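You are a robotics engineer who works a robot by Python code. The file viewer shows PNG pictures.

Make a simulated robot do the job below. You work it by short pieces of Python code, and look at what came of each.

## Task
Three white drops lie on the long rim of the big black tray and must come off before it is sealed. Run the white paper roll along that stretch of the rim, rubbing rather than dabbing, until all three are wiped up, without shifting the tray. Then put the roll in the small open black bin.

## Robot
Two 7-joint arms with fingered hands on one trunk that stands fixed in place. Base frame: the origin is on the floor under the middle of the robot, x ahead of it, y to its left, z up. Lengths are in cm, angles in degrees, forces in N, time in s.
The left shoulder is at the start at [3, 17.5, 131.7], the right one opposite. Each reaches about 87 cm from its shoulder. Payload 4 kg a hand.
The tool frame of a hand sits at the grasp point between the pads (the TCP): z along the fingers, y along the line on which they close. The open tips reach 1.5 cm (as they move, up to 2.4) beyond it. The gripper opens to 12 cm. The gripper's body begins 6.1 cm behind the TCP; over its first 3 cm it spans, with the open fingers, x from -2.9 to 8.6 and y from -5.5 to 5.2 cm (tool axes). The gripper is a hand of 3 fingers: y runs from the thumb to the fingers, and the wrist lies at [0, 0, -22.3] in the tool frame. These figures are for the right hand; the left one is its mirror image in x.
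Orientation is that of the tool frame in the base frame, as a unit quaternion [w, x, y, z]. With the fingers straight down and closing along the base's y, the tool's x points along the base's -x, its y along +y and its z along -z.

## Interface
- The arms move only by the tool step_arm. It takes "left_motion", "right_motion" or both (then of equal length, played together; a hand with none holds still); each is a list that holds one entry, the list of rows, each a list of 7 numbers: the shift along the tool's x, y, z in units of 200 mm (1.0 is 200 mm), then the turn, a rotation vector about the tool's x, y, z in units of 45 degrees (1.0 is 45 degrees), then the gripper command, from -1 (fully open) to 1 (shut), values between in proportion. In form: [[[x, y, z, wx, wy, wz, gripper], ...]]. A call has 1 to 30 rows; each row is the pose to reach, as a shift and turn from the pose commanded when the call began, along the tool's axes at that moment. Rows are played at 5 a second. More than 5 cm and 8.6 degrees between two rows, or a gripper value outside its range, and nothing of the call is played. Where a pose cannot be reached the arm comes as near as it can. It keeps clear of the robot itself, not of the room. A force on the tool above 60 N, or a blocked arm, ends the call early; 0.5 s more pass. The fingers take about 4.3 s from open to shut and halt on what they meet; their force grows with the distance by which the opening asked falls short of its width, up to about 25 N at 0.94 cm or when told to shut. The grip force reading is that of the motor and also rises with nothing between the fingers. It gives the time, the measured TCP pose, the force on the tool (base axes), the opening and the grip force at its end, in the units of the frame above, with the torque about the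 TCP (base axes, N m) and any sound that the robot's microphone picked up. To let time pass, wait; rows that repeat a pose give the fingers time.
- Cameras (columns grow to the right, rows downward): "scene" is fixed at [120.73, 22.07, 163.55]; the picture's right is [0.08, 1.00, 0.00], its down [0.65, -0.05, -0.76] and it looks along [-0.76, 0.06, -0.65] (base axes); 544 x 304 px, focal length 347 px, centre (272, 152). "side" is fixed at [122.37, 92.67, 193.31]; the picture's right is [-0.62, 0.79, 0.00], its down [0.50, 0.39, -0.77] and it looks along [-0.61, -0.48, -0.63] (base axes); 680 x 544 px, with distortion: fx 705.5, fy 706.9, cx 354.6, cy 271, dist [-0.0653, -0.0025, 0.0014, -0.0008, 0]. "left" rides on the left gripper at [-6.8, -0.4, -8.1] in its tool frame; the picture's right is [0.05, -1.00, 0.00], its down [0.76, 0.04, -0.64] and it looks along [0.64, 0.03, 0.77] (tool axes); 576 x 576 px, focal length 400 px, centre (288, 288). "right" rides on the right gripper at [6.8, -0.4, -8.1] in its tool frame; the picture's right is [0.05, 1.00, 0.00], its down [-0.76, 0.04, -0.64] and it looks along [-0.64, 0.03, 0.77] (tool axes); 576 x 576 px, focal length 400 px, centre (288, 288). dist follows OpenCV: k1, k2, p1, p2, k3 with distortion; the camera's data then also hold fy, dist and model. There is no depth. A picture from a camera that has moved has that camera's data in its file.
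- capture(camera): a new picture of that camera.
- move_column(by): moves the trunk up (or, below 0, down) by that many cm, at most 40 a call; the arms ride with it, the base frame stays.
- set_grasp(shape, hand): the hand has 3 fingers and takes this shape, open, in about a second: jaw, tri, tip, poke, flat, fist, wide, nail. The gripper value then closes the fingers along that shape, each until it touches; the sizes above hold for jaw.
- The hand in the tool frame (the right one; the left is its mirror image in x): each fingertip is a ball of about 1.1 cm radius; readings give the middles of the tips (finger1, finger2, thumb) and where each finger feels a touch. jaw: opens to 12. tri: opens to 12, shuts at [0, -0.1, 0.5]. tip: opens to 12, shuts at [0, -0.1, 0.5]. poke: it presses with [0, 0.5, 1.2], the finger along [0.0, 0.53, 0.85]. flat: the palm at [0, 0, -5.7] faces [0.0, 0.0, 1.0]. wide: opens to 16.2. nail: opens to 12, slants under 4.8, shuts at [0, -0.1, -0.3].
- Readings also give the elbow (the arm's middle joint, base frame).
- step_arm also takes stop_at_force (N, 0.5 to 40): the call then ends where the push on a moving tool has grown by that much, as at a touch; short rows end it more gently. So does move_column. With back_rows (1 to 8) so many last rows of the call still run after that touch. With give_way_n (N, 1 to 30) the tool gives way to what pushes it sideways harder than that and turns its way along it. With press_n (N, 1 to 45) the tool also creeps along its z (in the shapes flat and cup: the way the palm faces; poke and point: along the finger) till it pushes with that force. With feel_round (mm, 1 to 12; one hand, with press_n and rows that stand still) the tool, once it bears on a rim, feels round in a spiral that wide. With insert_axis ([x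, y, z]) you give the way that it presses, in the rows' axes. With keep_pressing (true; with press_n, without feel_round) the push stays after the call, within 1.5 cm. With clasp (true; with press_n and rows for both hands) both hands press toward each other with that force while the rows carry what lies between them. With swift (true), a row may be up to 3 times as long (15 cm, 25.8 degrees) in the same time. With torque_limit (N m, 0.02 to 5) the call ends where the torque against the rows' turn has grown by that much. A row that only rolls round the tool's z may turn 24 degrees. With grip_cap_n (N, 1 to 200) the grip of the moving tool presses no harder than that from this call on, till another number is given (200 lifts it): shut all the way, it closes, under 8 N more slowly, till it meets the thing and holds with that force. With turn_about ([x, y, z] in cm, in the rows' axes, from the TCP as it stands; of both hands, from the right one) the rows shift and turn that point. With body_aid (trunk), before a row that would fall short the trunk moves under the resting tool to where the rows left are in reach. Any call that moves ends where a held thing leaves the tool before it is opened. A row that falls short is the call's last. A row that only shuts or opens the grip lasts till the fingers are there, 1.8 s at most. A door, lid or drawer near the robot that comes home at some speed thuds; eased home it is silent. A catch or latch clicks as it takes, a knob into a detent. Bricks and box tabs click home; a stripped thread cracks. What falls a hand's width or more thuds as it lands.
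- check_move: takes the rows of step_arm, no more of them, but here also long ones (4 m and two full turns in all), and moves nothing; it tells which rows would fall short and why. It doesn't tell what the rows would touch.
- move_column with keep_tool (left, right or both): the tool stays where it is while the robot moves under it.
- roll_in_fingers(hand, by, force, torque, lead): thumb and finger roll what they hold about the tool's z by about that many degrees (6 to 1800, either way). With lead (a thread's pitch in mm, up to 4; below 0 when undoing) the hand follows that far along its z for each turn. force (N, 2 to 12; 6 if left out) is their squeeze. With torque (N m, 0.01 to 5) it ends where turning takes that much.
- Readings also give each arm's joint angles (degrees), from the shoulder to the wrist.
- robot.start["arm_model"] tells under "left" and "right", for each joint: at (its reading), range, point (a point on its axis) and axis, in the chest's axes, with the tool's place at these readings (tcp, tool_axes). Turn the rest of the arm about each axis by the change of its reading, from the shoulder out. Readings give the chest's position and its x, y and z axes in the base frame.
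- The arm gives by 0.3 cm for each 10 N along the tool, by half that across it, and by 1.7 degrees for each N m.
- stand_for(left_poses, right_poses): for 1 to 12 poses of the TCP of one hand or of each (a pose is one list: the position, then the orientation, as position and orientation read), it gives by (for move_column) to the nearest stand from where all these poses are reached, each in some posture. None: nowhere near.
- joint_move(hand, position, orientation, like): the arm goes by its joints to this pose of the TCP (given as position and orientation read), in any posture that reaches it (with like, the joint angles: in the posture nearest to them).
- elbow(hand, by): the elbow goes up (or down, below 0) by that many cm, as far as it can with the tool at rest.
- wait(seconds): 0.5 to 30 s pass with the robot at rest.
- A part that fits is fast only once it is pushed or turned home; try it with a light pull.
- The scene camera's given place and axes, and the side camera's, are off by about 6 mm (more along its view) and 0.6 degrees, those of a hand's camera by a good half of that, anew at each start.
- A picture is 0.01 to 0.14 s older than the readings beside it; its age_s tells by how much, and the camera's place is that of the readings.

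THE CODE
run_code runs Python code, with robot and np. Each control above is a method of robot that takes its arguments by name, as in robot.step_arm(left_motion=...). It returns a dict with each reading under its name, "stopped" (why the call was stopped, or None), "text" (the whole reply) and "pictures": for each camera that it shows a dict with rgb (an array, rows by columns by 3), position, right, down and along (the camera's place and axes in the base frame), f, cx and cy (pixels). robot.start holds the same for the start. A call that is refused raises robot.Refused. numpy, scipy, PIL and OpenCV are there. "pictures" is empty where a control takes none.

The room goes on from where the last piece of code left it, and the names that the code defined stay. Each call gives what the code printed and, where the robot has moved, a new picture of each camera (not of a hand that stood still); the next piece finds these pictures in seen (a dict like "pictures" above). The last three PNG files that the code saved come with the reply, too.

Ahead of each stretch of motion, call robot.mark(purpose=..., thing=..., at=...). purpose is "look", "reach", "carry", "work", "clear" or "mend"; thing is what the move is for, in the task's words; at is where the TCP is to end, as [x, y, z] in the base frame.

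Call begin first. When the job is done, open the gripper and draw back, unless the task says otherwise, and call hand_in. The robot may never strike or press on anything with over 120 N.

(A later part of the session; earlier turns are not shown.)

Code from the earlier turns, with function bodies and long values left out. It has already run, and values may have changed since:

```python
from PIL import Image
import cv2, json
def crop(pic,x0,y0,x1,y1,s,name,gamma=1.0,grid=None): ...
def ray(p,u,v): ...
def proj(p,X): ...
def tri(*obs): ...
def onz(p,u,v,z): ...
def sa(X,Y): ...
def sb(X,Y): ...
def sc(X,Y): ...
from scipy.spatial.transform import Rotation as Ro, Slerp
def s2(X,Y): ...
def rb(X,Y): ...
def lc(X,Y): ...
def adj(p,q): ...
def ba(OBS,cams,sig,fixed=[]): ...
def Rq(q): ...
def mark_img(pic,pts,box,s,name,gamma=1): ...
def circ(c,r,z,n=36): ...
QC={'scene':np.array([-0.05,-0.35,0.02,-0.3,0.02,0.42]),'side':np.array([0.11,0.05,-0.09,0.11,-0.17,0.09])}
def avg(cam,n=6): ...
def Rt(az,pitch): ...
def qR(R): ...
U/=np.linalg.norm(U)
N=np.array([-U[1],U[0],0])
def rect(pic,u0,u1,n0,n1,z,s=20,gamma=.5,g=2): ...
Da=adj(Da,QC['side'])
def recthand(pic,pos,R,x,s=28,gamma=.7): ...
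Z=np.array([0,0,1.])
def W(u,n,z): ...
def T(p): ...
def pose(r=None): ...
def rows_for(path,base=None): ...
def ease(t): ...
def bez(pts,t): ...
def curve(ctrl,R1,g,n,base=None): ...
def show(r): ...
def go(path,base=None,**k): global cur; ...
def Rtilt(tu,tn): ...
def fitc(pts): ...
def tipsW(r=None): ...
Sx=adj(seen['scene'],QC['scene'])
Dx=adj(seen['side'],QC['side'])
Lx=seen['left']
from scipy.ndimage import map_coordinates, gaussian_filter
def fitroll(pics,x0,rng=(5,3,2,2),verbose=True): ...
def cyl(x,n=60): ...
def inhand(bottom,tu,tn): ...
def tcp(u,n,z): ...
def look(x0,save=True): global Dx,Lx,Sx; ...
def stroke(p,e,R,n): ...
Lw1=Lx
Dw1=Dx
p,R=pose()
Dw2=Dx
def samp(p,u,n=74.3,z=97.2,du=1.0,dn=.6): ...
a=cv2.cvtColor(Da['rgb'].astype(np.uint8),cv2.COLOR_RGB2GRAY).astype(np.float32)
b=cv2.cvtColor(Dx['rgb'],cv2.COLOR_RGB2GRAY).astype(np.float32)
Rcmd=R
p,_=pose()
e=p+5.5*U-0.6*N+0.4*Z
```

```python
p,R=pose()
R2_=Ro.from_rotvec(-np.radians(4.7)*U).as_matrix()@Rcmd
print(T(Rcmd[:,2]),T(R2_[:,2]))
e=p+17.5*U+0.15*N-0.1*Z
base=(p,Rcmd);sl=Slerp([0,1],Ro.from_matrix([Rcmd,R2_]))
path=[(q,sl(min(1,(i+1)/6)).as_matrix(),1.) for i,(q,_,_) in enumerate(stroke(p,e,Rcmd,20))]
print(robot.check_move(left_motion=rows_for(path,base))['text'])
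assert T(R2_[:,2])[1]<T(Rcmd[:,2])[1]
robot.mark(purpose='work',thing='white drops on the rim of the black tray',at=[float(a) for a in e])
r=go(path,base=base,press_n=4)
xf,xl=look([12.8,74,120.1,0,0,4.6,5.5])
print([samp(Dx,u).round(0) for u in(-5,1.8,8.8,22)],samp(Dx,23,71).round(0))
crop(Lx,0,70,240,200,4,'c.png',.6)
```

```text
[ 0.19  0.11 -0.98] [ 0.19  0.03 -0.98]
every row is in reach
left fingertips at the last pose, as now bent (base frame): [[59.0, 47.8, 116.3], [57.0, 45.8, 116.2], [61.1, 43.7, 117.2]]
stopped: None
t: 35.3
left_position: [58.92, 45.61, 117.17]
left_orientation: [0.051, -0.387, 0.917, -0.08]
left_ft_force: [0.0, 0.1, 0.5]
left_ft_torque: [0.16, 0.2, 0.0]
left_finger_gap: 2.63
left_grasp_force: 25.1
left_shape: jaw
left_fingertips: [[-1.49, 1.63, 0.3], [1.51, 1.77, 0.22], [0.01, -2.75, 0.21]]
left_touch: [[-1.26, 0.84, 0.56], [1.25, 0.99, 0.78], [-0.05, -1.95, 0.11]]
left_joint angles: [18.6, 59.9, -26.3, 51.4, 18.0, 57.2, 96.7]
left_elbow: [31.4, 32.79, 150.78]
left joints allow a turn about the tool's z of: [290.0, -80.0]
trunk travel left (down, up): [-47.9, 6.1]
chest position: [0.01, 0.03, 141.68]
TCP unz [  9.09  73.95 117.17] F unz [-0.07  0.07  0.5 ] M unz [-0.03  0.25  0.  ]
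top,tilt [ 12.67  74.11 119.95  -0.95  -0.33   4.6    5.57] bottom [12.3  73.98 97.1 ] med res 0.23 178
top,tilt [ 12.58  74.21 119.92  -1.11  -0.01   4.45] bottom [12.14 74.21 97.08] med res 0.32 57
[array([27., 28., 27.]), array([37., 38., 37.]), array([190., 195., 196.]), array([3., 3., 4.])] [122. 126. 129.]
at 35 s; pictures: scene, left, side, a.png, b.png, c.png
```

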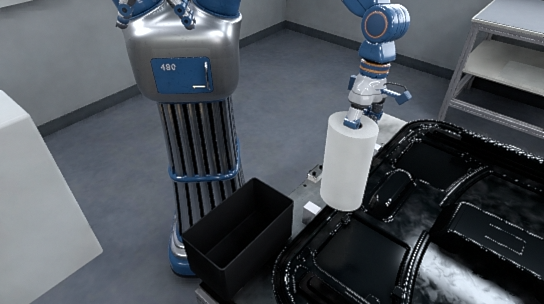

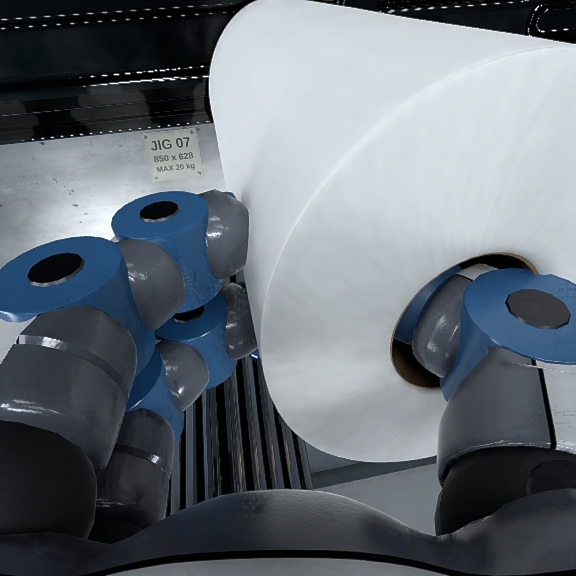

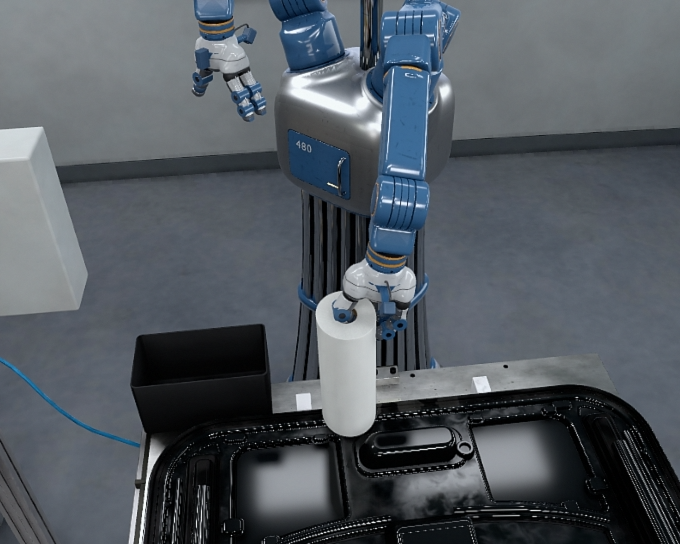

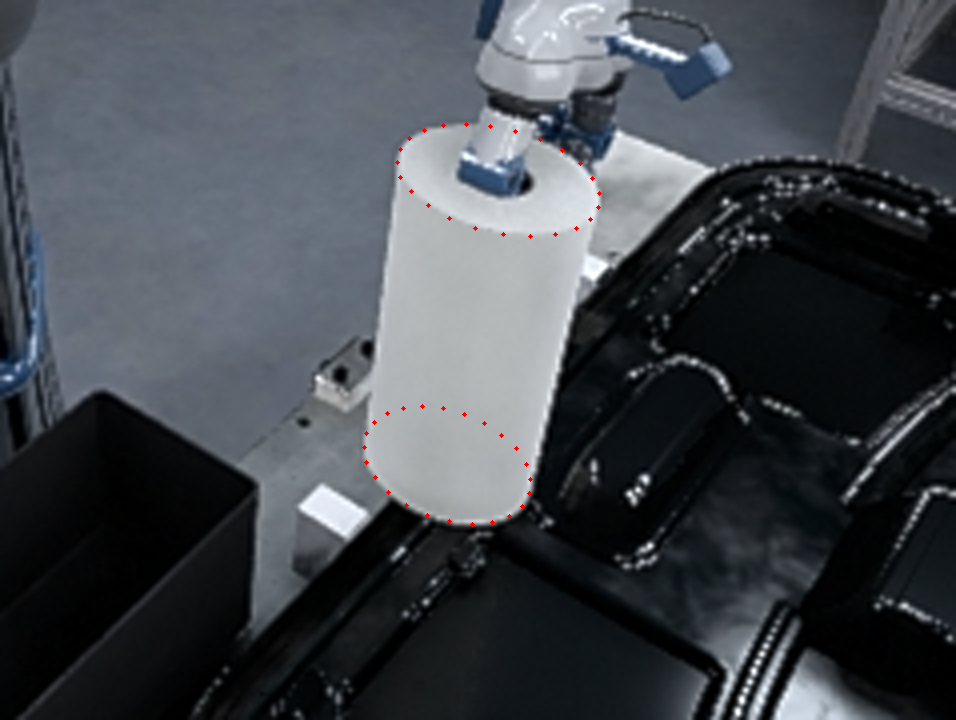

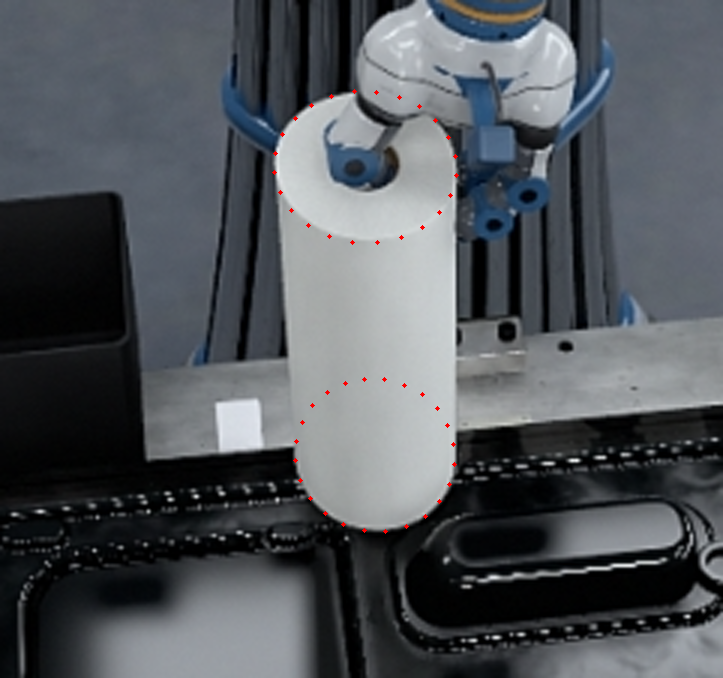

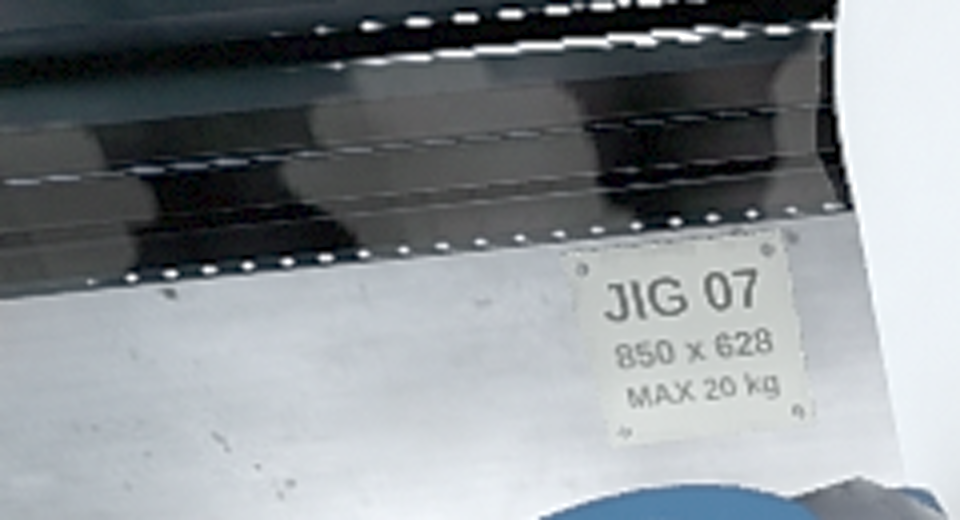

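```python
bt,RV=inhand((12.25,74.1,97.1),-1.0,-0.1)
e=tcp(35.5,63.3,104.8)
path=curve([tcp(12.3,74,105),tcp(14,70,109),tcp(34,63.3,107),e],RV,1.,18)
print(np.array([T(q+R_@bt) for q,R_,g in path]))
c=robot.check_move(left_motion=rows_for(path));print(c['text'])
c2=robot.check_move(left_motion=rows_for([path[6],path[-1],(tcp(35.5,63.3,90.4),RV,1.)]));print(c2['text'])
if 'every row' in c['text'] and 'every row' in c2['text']:
    robot.mark(purpose='carry',thing='white paper roll',at=[float(a) for a in e])
    r=go(path)
    xf,xl=look([35.5,63.3,127.6,0,0,4.6,5.5])
    Image.fromarray(np.vstack([rect(q,-24,26,69,80,97.2) for q in(Da,Dx,Sx)])).save('c.png')
```

```text
[[ 12.24  74.09  97.38]
 [ 12.24  74.06  98.15]
 [ 12.28  73.94  99.3 ]
 [ 12.45  73.68 100.68]
 [ 12.89  73.22 102.16]
 [ 13.73  72.53 103.58]
 [ 15.12  71.59 104.83]
 [ 17.1   70.44 105.81]
 [ 19.66  69.15 106.47]
 [ 22.62  67.8  106.79]
 [ 25.74  66.51 106.82]
 [ 28.72  65.37 106.62]
 [ 31.27  64.48 106.26]
 [ 33.21  63.86 105.84]
 [ 34.48  63.5  105.43]
 [ 35.16  63.34 105.1 ]
 [ 35.43  63.3  104.88]
 [ 35.5   63.3  104.8 ]]
every row is in reach
left fingertips at the last pose, as now bent (base frame): [[67.5, 24.0, 124.3], [65.3, 21.9, 124.2], [69.4, 20.0, 125.3]]
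every row is in reach
left fingertips at the last pose, as now bent (base frame): [[67.5, 23.9, 109.9], [65.4, 21.8, 109.8], [69.5, 19.9, 110.9]]
stopped: None
t: 39.1
left_position: [67.56, 21.94, 125.03]
left_orientation: [0.055, -0.388, 0.916, -0.09]
left_ft_force: [0.5, 0.1, -0.5]
left_ft_torque: [0.09, 0.04, 0.03]
left_finger_gap: 2.58
left_grasp_force: 24.7
left_shape: jaw
left_fingertips: [[-1.61, 1.72, 0.35], [1.51, 1.77, 0.22], [0.01, -2.75, 0.21]]
left_touch: [[-1.44, 0.87, 0.57], [1.34, 0.95, 0.75], [-0.13, -1.84, 0.12]]
left_joint angles: [-6.6, 62.3, -29.0, 49.0, 15.6, 61.1, 122.7]
left_elbow: [33.81, 19.99, 153.98]
left joints allow a turn about the tool's z of: [320.0, -60.0]
trunk travel left (down, up): [-47.9, 6.1]
chest position: [0.12, -0.08, 141.68]
TCP unz [ 31.99  63.42 125.03] F unz [ 0.28  0.43 -0.5 ] M unz [0.03 0.09 0.03]
top,tilt [ 35.33  63.45 127.8    0.42  -0.03   4.6    5.65] bottom [ 35.49  63.44 104.95] med res 0.13 190
top,tilt [ 35.47  63.26 127.83   0.09   0.28   4.53] bottom [ 35.51  63.37 104.98] med res 0.25 54
at 39 s; pictures: scene, left, side, a.png, b.png, c.png
```

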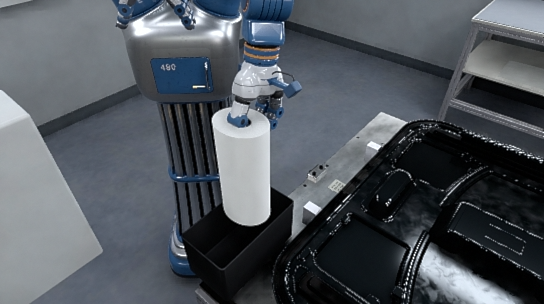

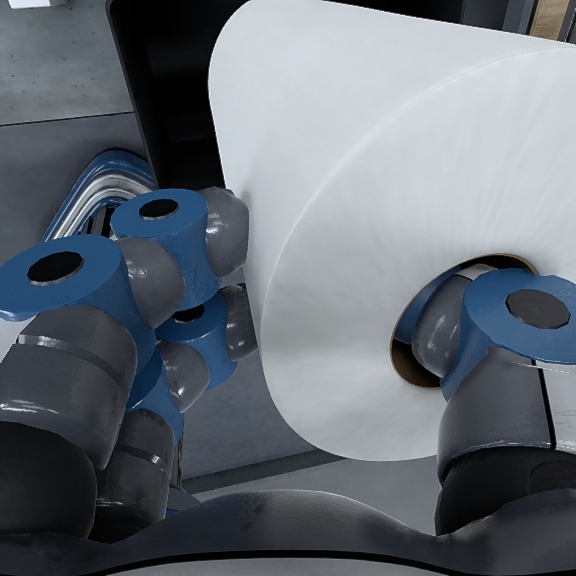

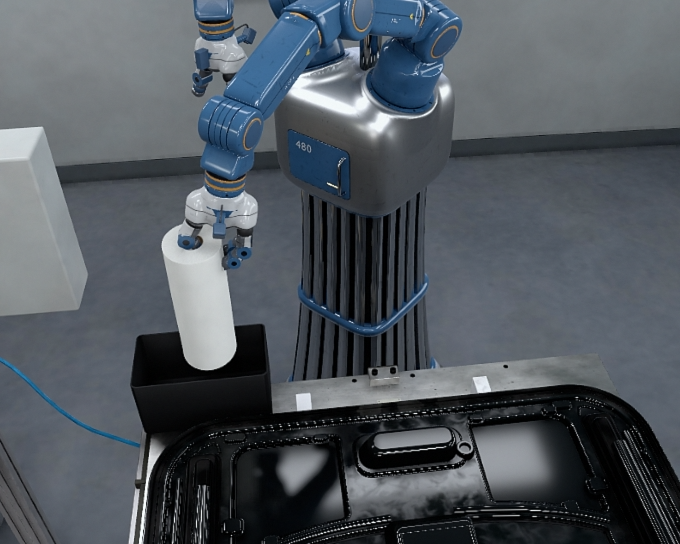

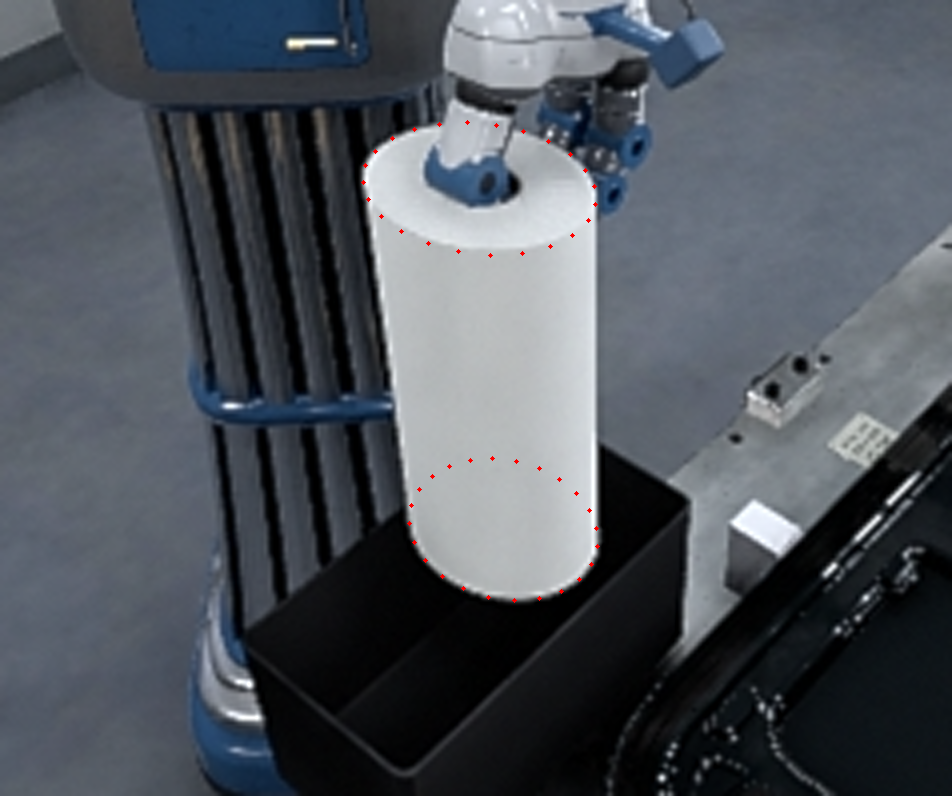

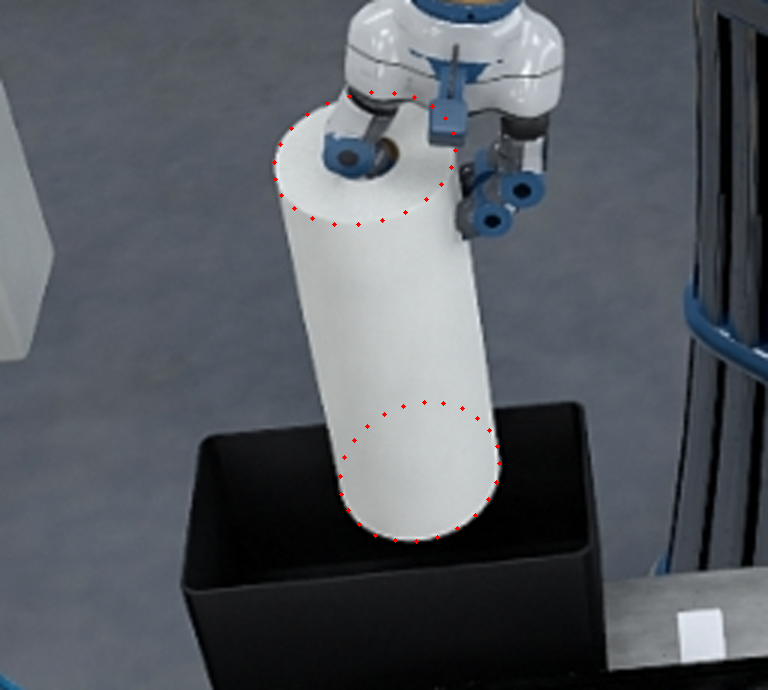

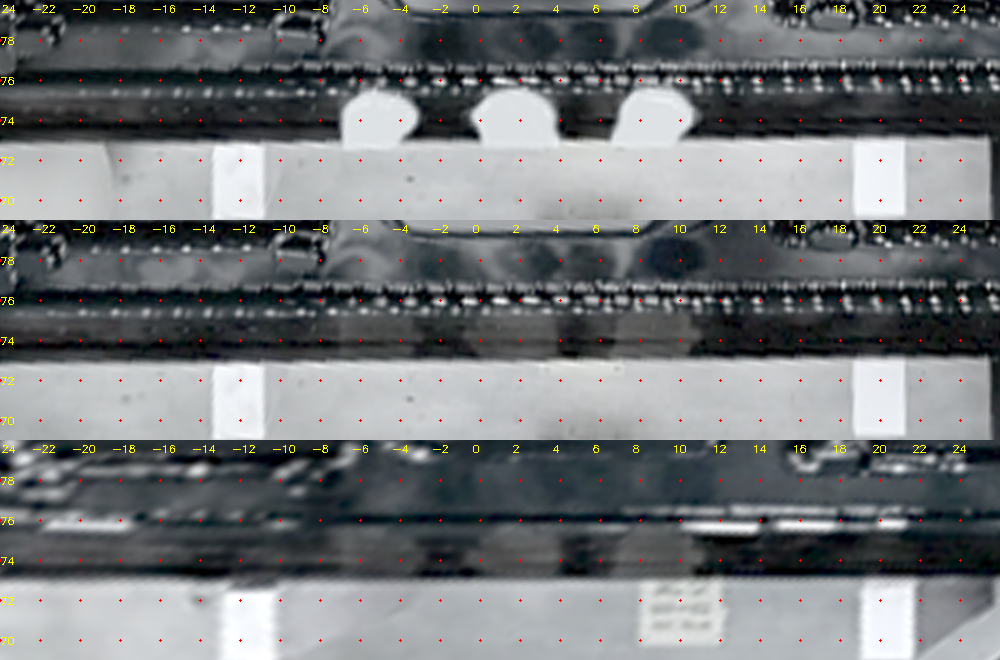

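```python
print([samp(Dx,u).round(0) for u in(-5,1.8,8.8,22)])
Rx=adj(robot.capture(camera='right')['pictures']['right'],np.array([-0.06,0.07,0,0.04,0.03,0.04]))
xr=fitroll([Sx,Dx,Rx],xf)
mark_img(Rx,cyl(xf)[0],(280,130,576,500),3,'a.png',.5)
ims=[rect(q,23,53,54,71,103.05,22,.4) for q in(Sx,Dx,Rx,Lx)]
for im in ims: cv2.circle(im,(int((35.5-23)*22),int((71-63.42)*22)),int(5.5*22),(0,255,0),1)
Image.fromarray(np.vstack([np.hstack(ims[:2]),np.hstack(ims[2:])])).save('b.png')
```

```text
[array([18., 19., 19.]), array([27., 28., 27.]), array([27., 27., 26.]), array([2., 2., 3.])]
top,tilt [ 35.31  63.45 127.78   0.43  -0.01   4.59   5.63] bottom [ 35.48  63.44 104.93] med res 0.24 250
at 39 s; pictures: a.png, b.png
```

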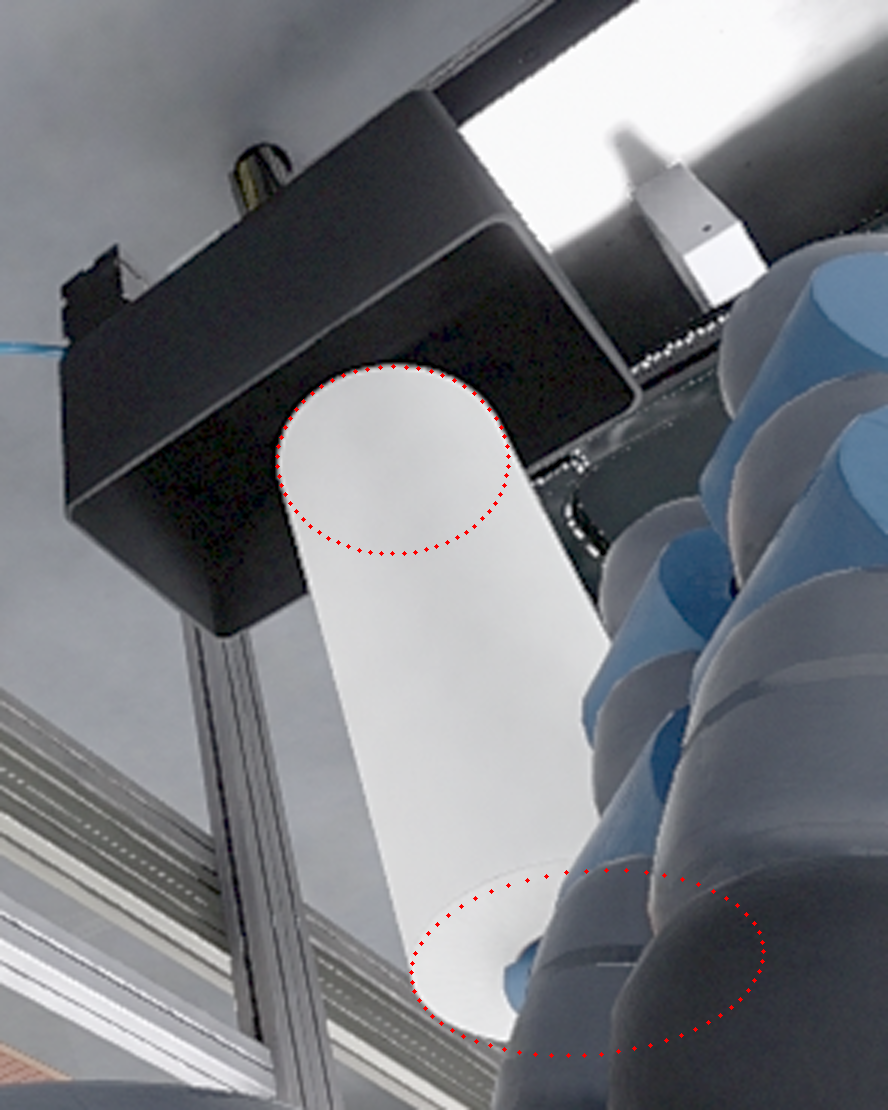

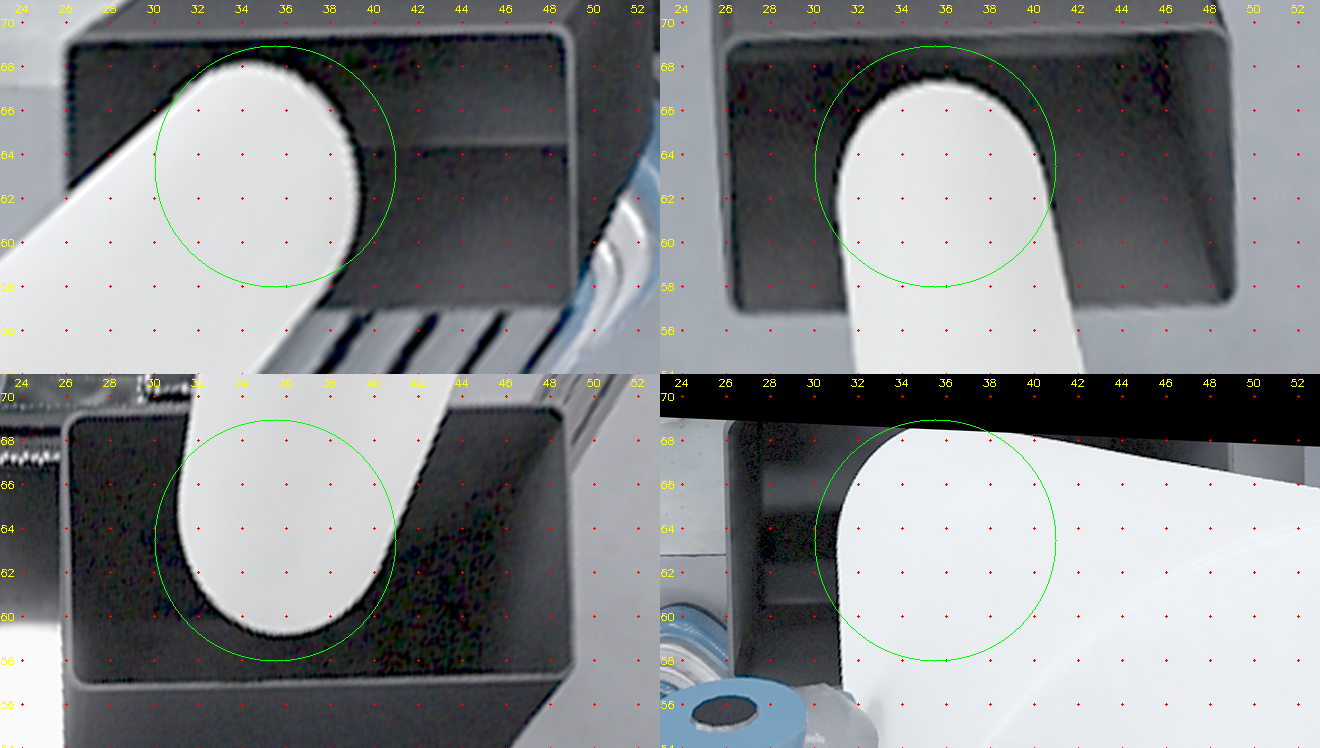

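```python
p,R=pose()
e=p-14.9*Z-0.15*N
path=[(p-14.9*Z*i/30-0.15*N*min(1,i/3),R,1.) for i in range(1,31)]
robot.mark(purpose='carry',thing='white paper roll',at=[float(a) for a in p-14.3*Z-0.15*N])
r=go(path,stop_at_force=3)
xf,xl=look([35.4,63.3,r['left_position'][2]+2.8,0,0,4.6,5.5])
```

```text
stopped: stopped in row 30 (left hand): the force on the tool changed by as much as was asked; the commanded pose now lies on the row's line, as far along as the tool got
t: 45.6
left_position: [67.39, 21.81, 110.93]
left_orientation: [0.055, -0.388, 0.916, -0.09]
left_ft_force: [-0.1, 0.4, -1.4]
left_ft_torque: [0.03, 0.03, -0.01]
left_finger_gap: 2.53
left_grasp_force: 24.7
left_shape: jaw
left_fingertips: [[-1.5, 1.55, 0.39], [1.51, 1.77, 0.22], [0.01, -2.75, 0.21]]
left_touch: [[-1.37, 0.87, 0.49], [1.33, 1.0, 0.64], [-0.18, -1.83, -0.06]]
left_joint angles: [-0.8, 75.4, -26.5, 46.9, 17.8, 49.3, 119.9]
left_elbow: [35.88, 20.64, 146.09]
left joints allow a turn about the tool's z of: [320.0, -60.0]
trunk travel left (down, up): [-47.9, 6.1]
chest position: [0.12, -0.07, 141.68]
stopped in row 30 (left hand): the force on the tool changed by as much as was asked; the commanded pose now lies on the row's line, as far along as the tool got
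TCP unz [ 31.96  63.21 110.93] F unz [-0.35  0.21 -1.4 ] M unz [-0.    0.04 -0.01]
top,tilt [ 35.3   63.23 113.74   0.05   0.02   4.57   5.64] bottom [35.32 63.24 90.89] med res 0.22 107
top,tilt [ 35.75  63.02 113.44  -0.21   0.3    4.88] bottom [35.66 63.14 90.59] med res 0.33 52
at 46 s; pictures: scene, left, side, a.png, b.png
```

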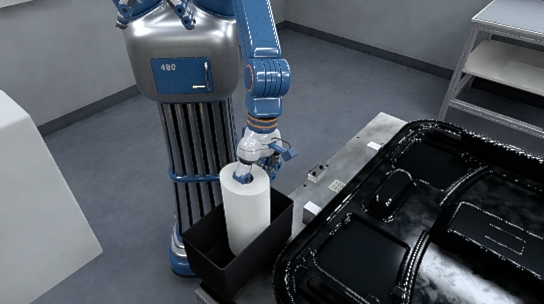

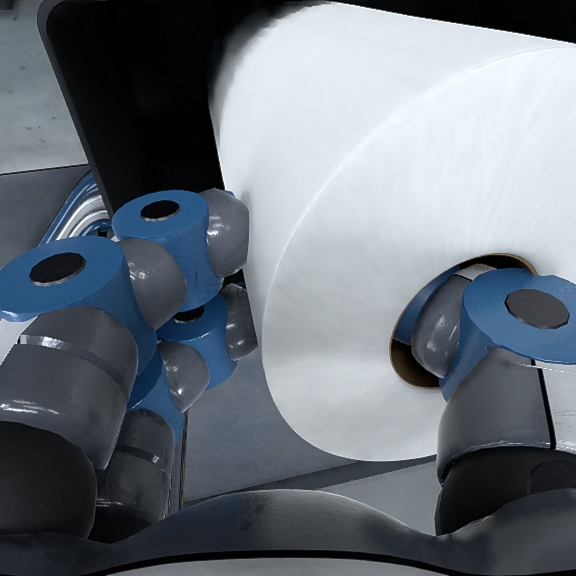

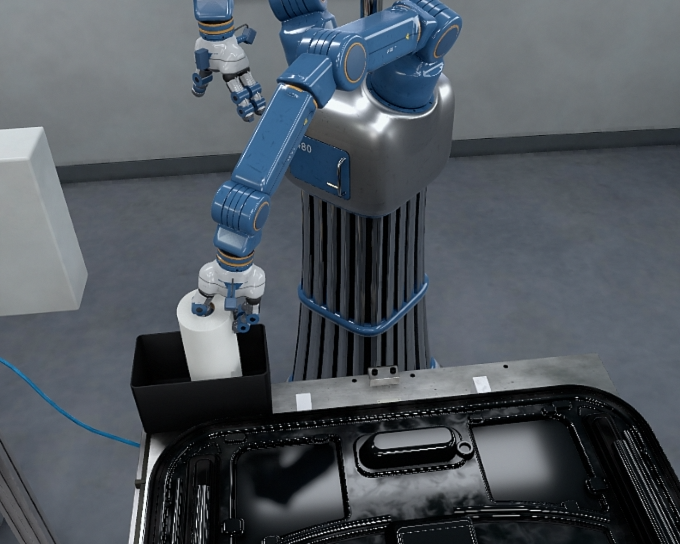

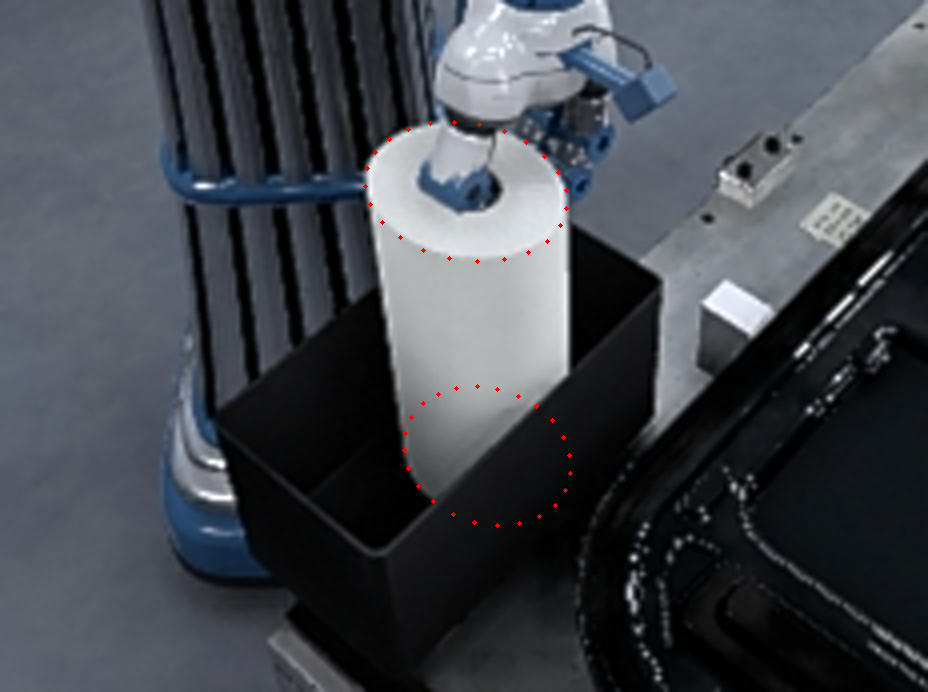

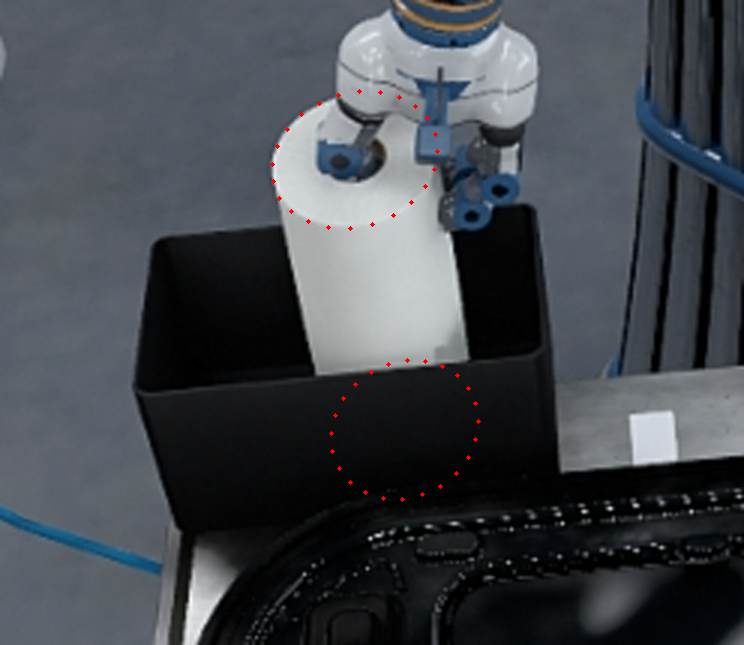

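```python
p,R=pose()
e=p+6.5*Z-0.2*U
robot.mark(purpose='clear',thing='white paper roll',at=[float(a) for a in e])
g=0.23
path=[(p,R,g)]+[(p+6.5*Z*ease(i/8)-0.2*U*min(1,i/2),R,g) for i in range(1,9)]
r=go(path)
```

```text
stopped: None
t: 48.5
left_position: [67.23, 21.81, 117.25]
left_orientation: [0.055, -0.388, 0.915, -0.091]
left_ft_force: [-0.2, 0.6, 0.0]
left_ft_torque: [0.01, 0.0, -0.02]
left_finger_gap: 4.74
left_grasp_force: 0.1
left_shape: jaw
left_fingertips: [[-1.48, 3.41, 0.53], [1.53, 3.38, 0.52], [0.01, -3.62, 0.34]]
left_joint angles: [-4.0, 67.9, -27.5, 51.4, 17.0, 52.7, 120.4]
left_elbow: [35.11, 20.22, 151.06]
left joints allow a turn about the tool's z of: [320.0, -60.0]
trunk travel left (down, up): [-47.9, 6.1]
chest position: [0.09, -0.08, 141.68]
TCP unz [ 31.85  63.1  117.25] F unz [-0.57  0.28  0.  ] M unz [ 0.01  0.01 -0.02]
at 49 s; pictures: scene, left, side
```

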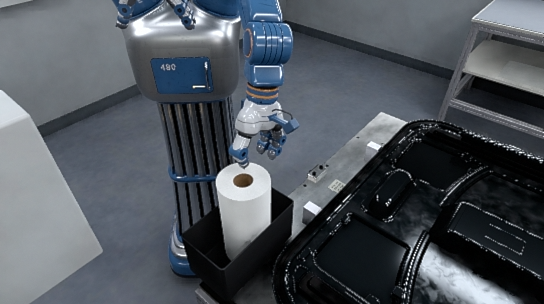

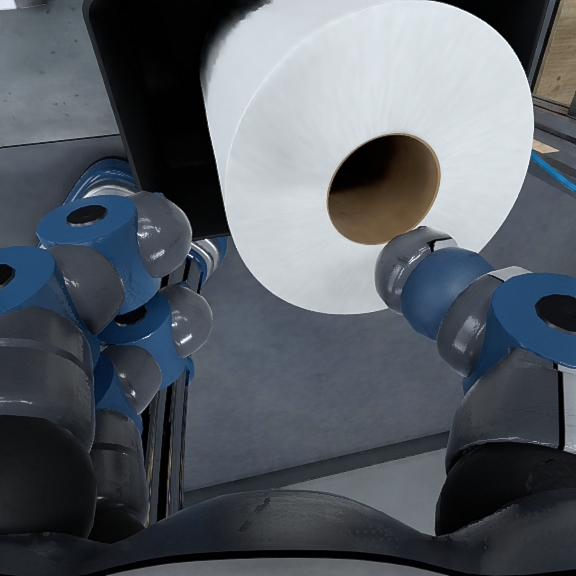

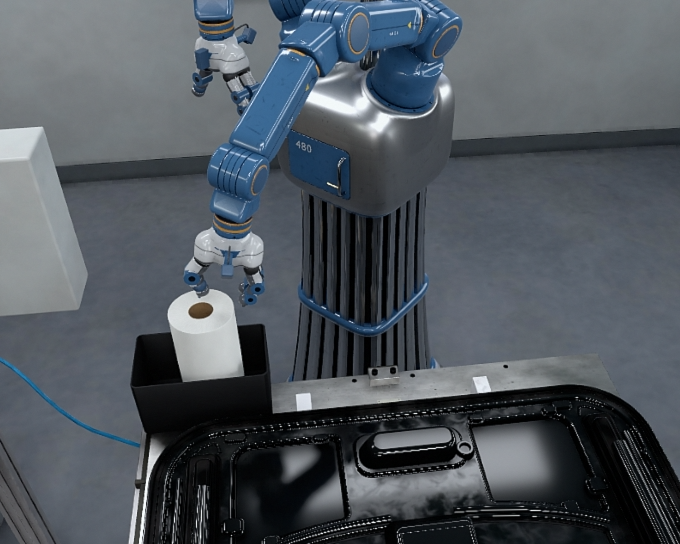

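```python
p,R=pose()
e=np.array([53,30,129.])
robot.mark(purpose='clear',thing='white paper roll',at=[float(a) for a in e])
r=go(curve([p+np.array([-3,2,9.]),e],R,-1.,13))
De,_=avg('side');Se,_=avg('scene');De=adj(De,QC['side']);Se=adj(Se,QC['scene'])
print([samp(De,u).round(0) for u in(-5,1.8,8.8,-16,15,22)])
a=cv2.cvtColor(Da['rgb'].astype(np.uint8),cv2.COLOR_RGB2GRAY).astype(np.float32);b=cv2.cvtColor(De['rgb'].astype(np.uint8),cv2.COLOR_RGB2GRAY).astype(np.float32)
for box in((140,430,300,540),(520,400,670,540),(115,320,163,432)):
    x0,y0,x1,y1=box;print(cv2.phaseCorrelate(a[y0:y1,x0:x1].copy(),b[y0:y1,x0:x1].copy()))
Image.fromarray(np.vstack([rect(q,-24,26,69,80,97.2) for q in(Da,De,Se)])).save('a.png')
crop(De,100,260,680,544,2,'b.png',.7)
```

```text
stopped: None
t: 51.4
left_position: [53.17, 30.19, 128.99]
left_orientation: [0.057, -0.388, 0.916, -0.09]
left_ft_force: [0.1, -0.1, 0.3]
left_ft_torque: [-0.02, -0.01, -0.01]
left_finger_gap: 11.93
left_grasp_force: 0.1
left_shape: jaw
left_fingertips: [[-1.45, 6.99, 0.51], [1.46, 7.06, 0.46], [0.01, -7.24, 0.23]]
left_joint angles: [-9.5, 33.4, -33.1, 92.4, 11.7, 45.5, 109.9]
left_elbow: [24.0, 25.2, 166.63]
left joints allow a turn about the tool's z of: [330.0, -100.0]
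trunk travel left (down, up): [-47.9, 6.1]
chest position: [0.09, -0.07, 141.68]
TCP unz [ 16.    59.01 128.99] F unz [0.14 0.   0.3 ] M unz [-0.01 -0.02 -0.01]
[array([10., 11., 11.]), array([17., 18., 18.]), array([15., 15., 15.]), array([8., 9., 9.]), array([5., 5., 6.]), array([3., 3., 3.])]
((0.0012730724535572335, -0.01987084188597521), 0.8239904375871022)
((0.019119696826209065, 0.00804181925811065), 0.9164975385974955)
((0.023495982225753664, 0.036049307264256925), 0.9864020754065779)
at 51 s; pictures: scene, left, side, a.png, b.png
```

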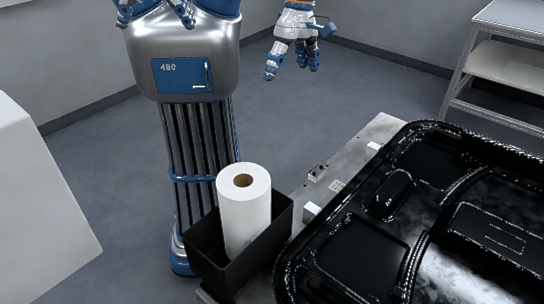

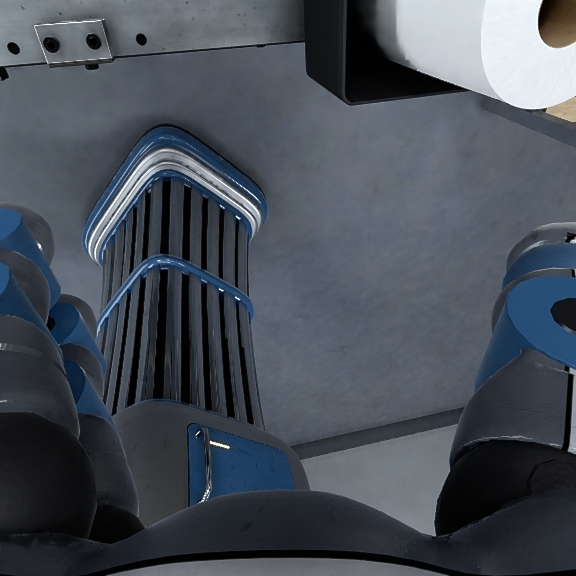

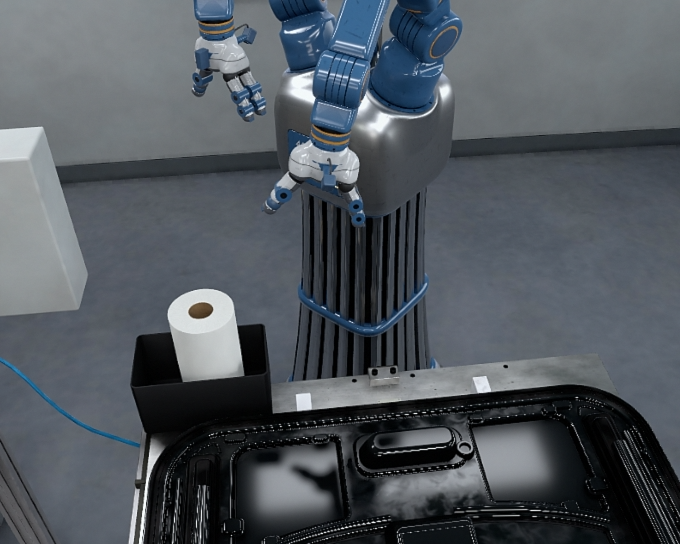

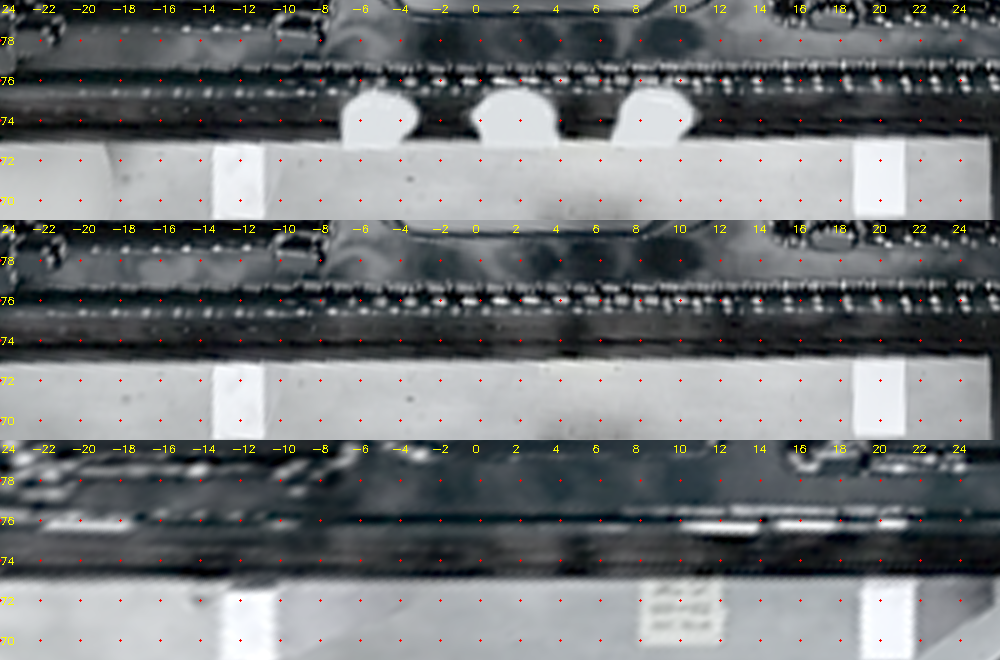

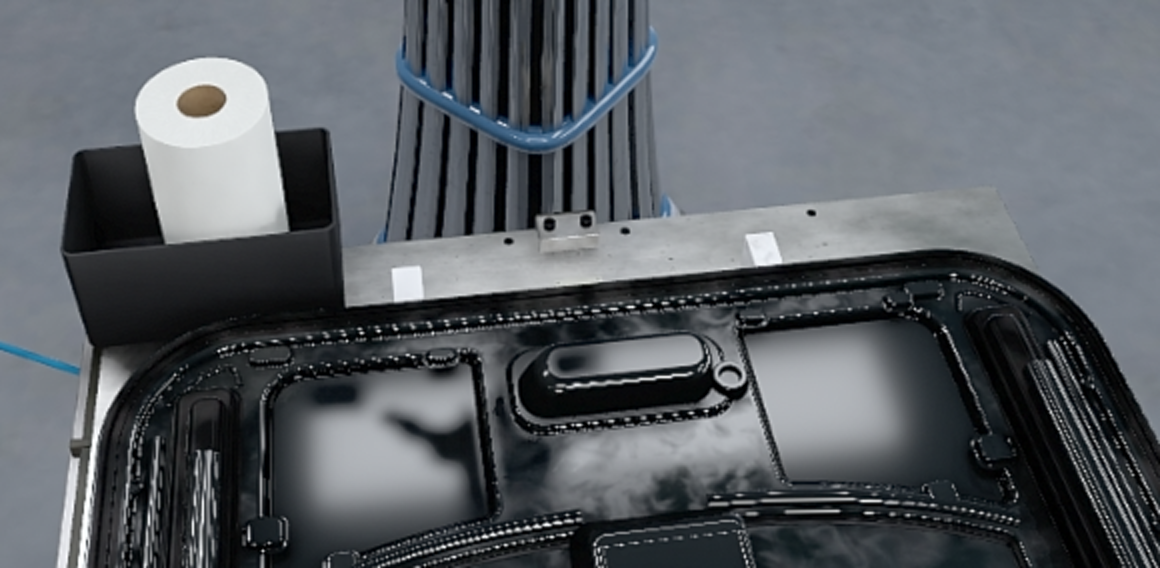

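Request:
hand_in()

```text
Handed in.
```

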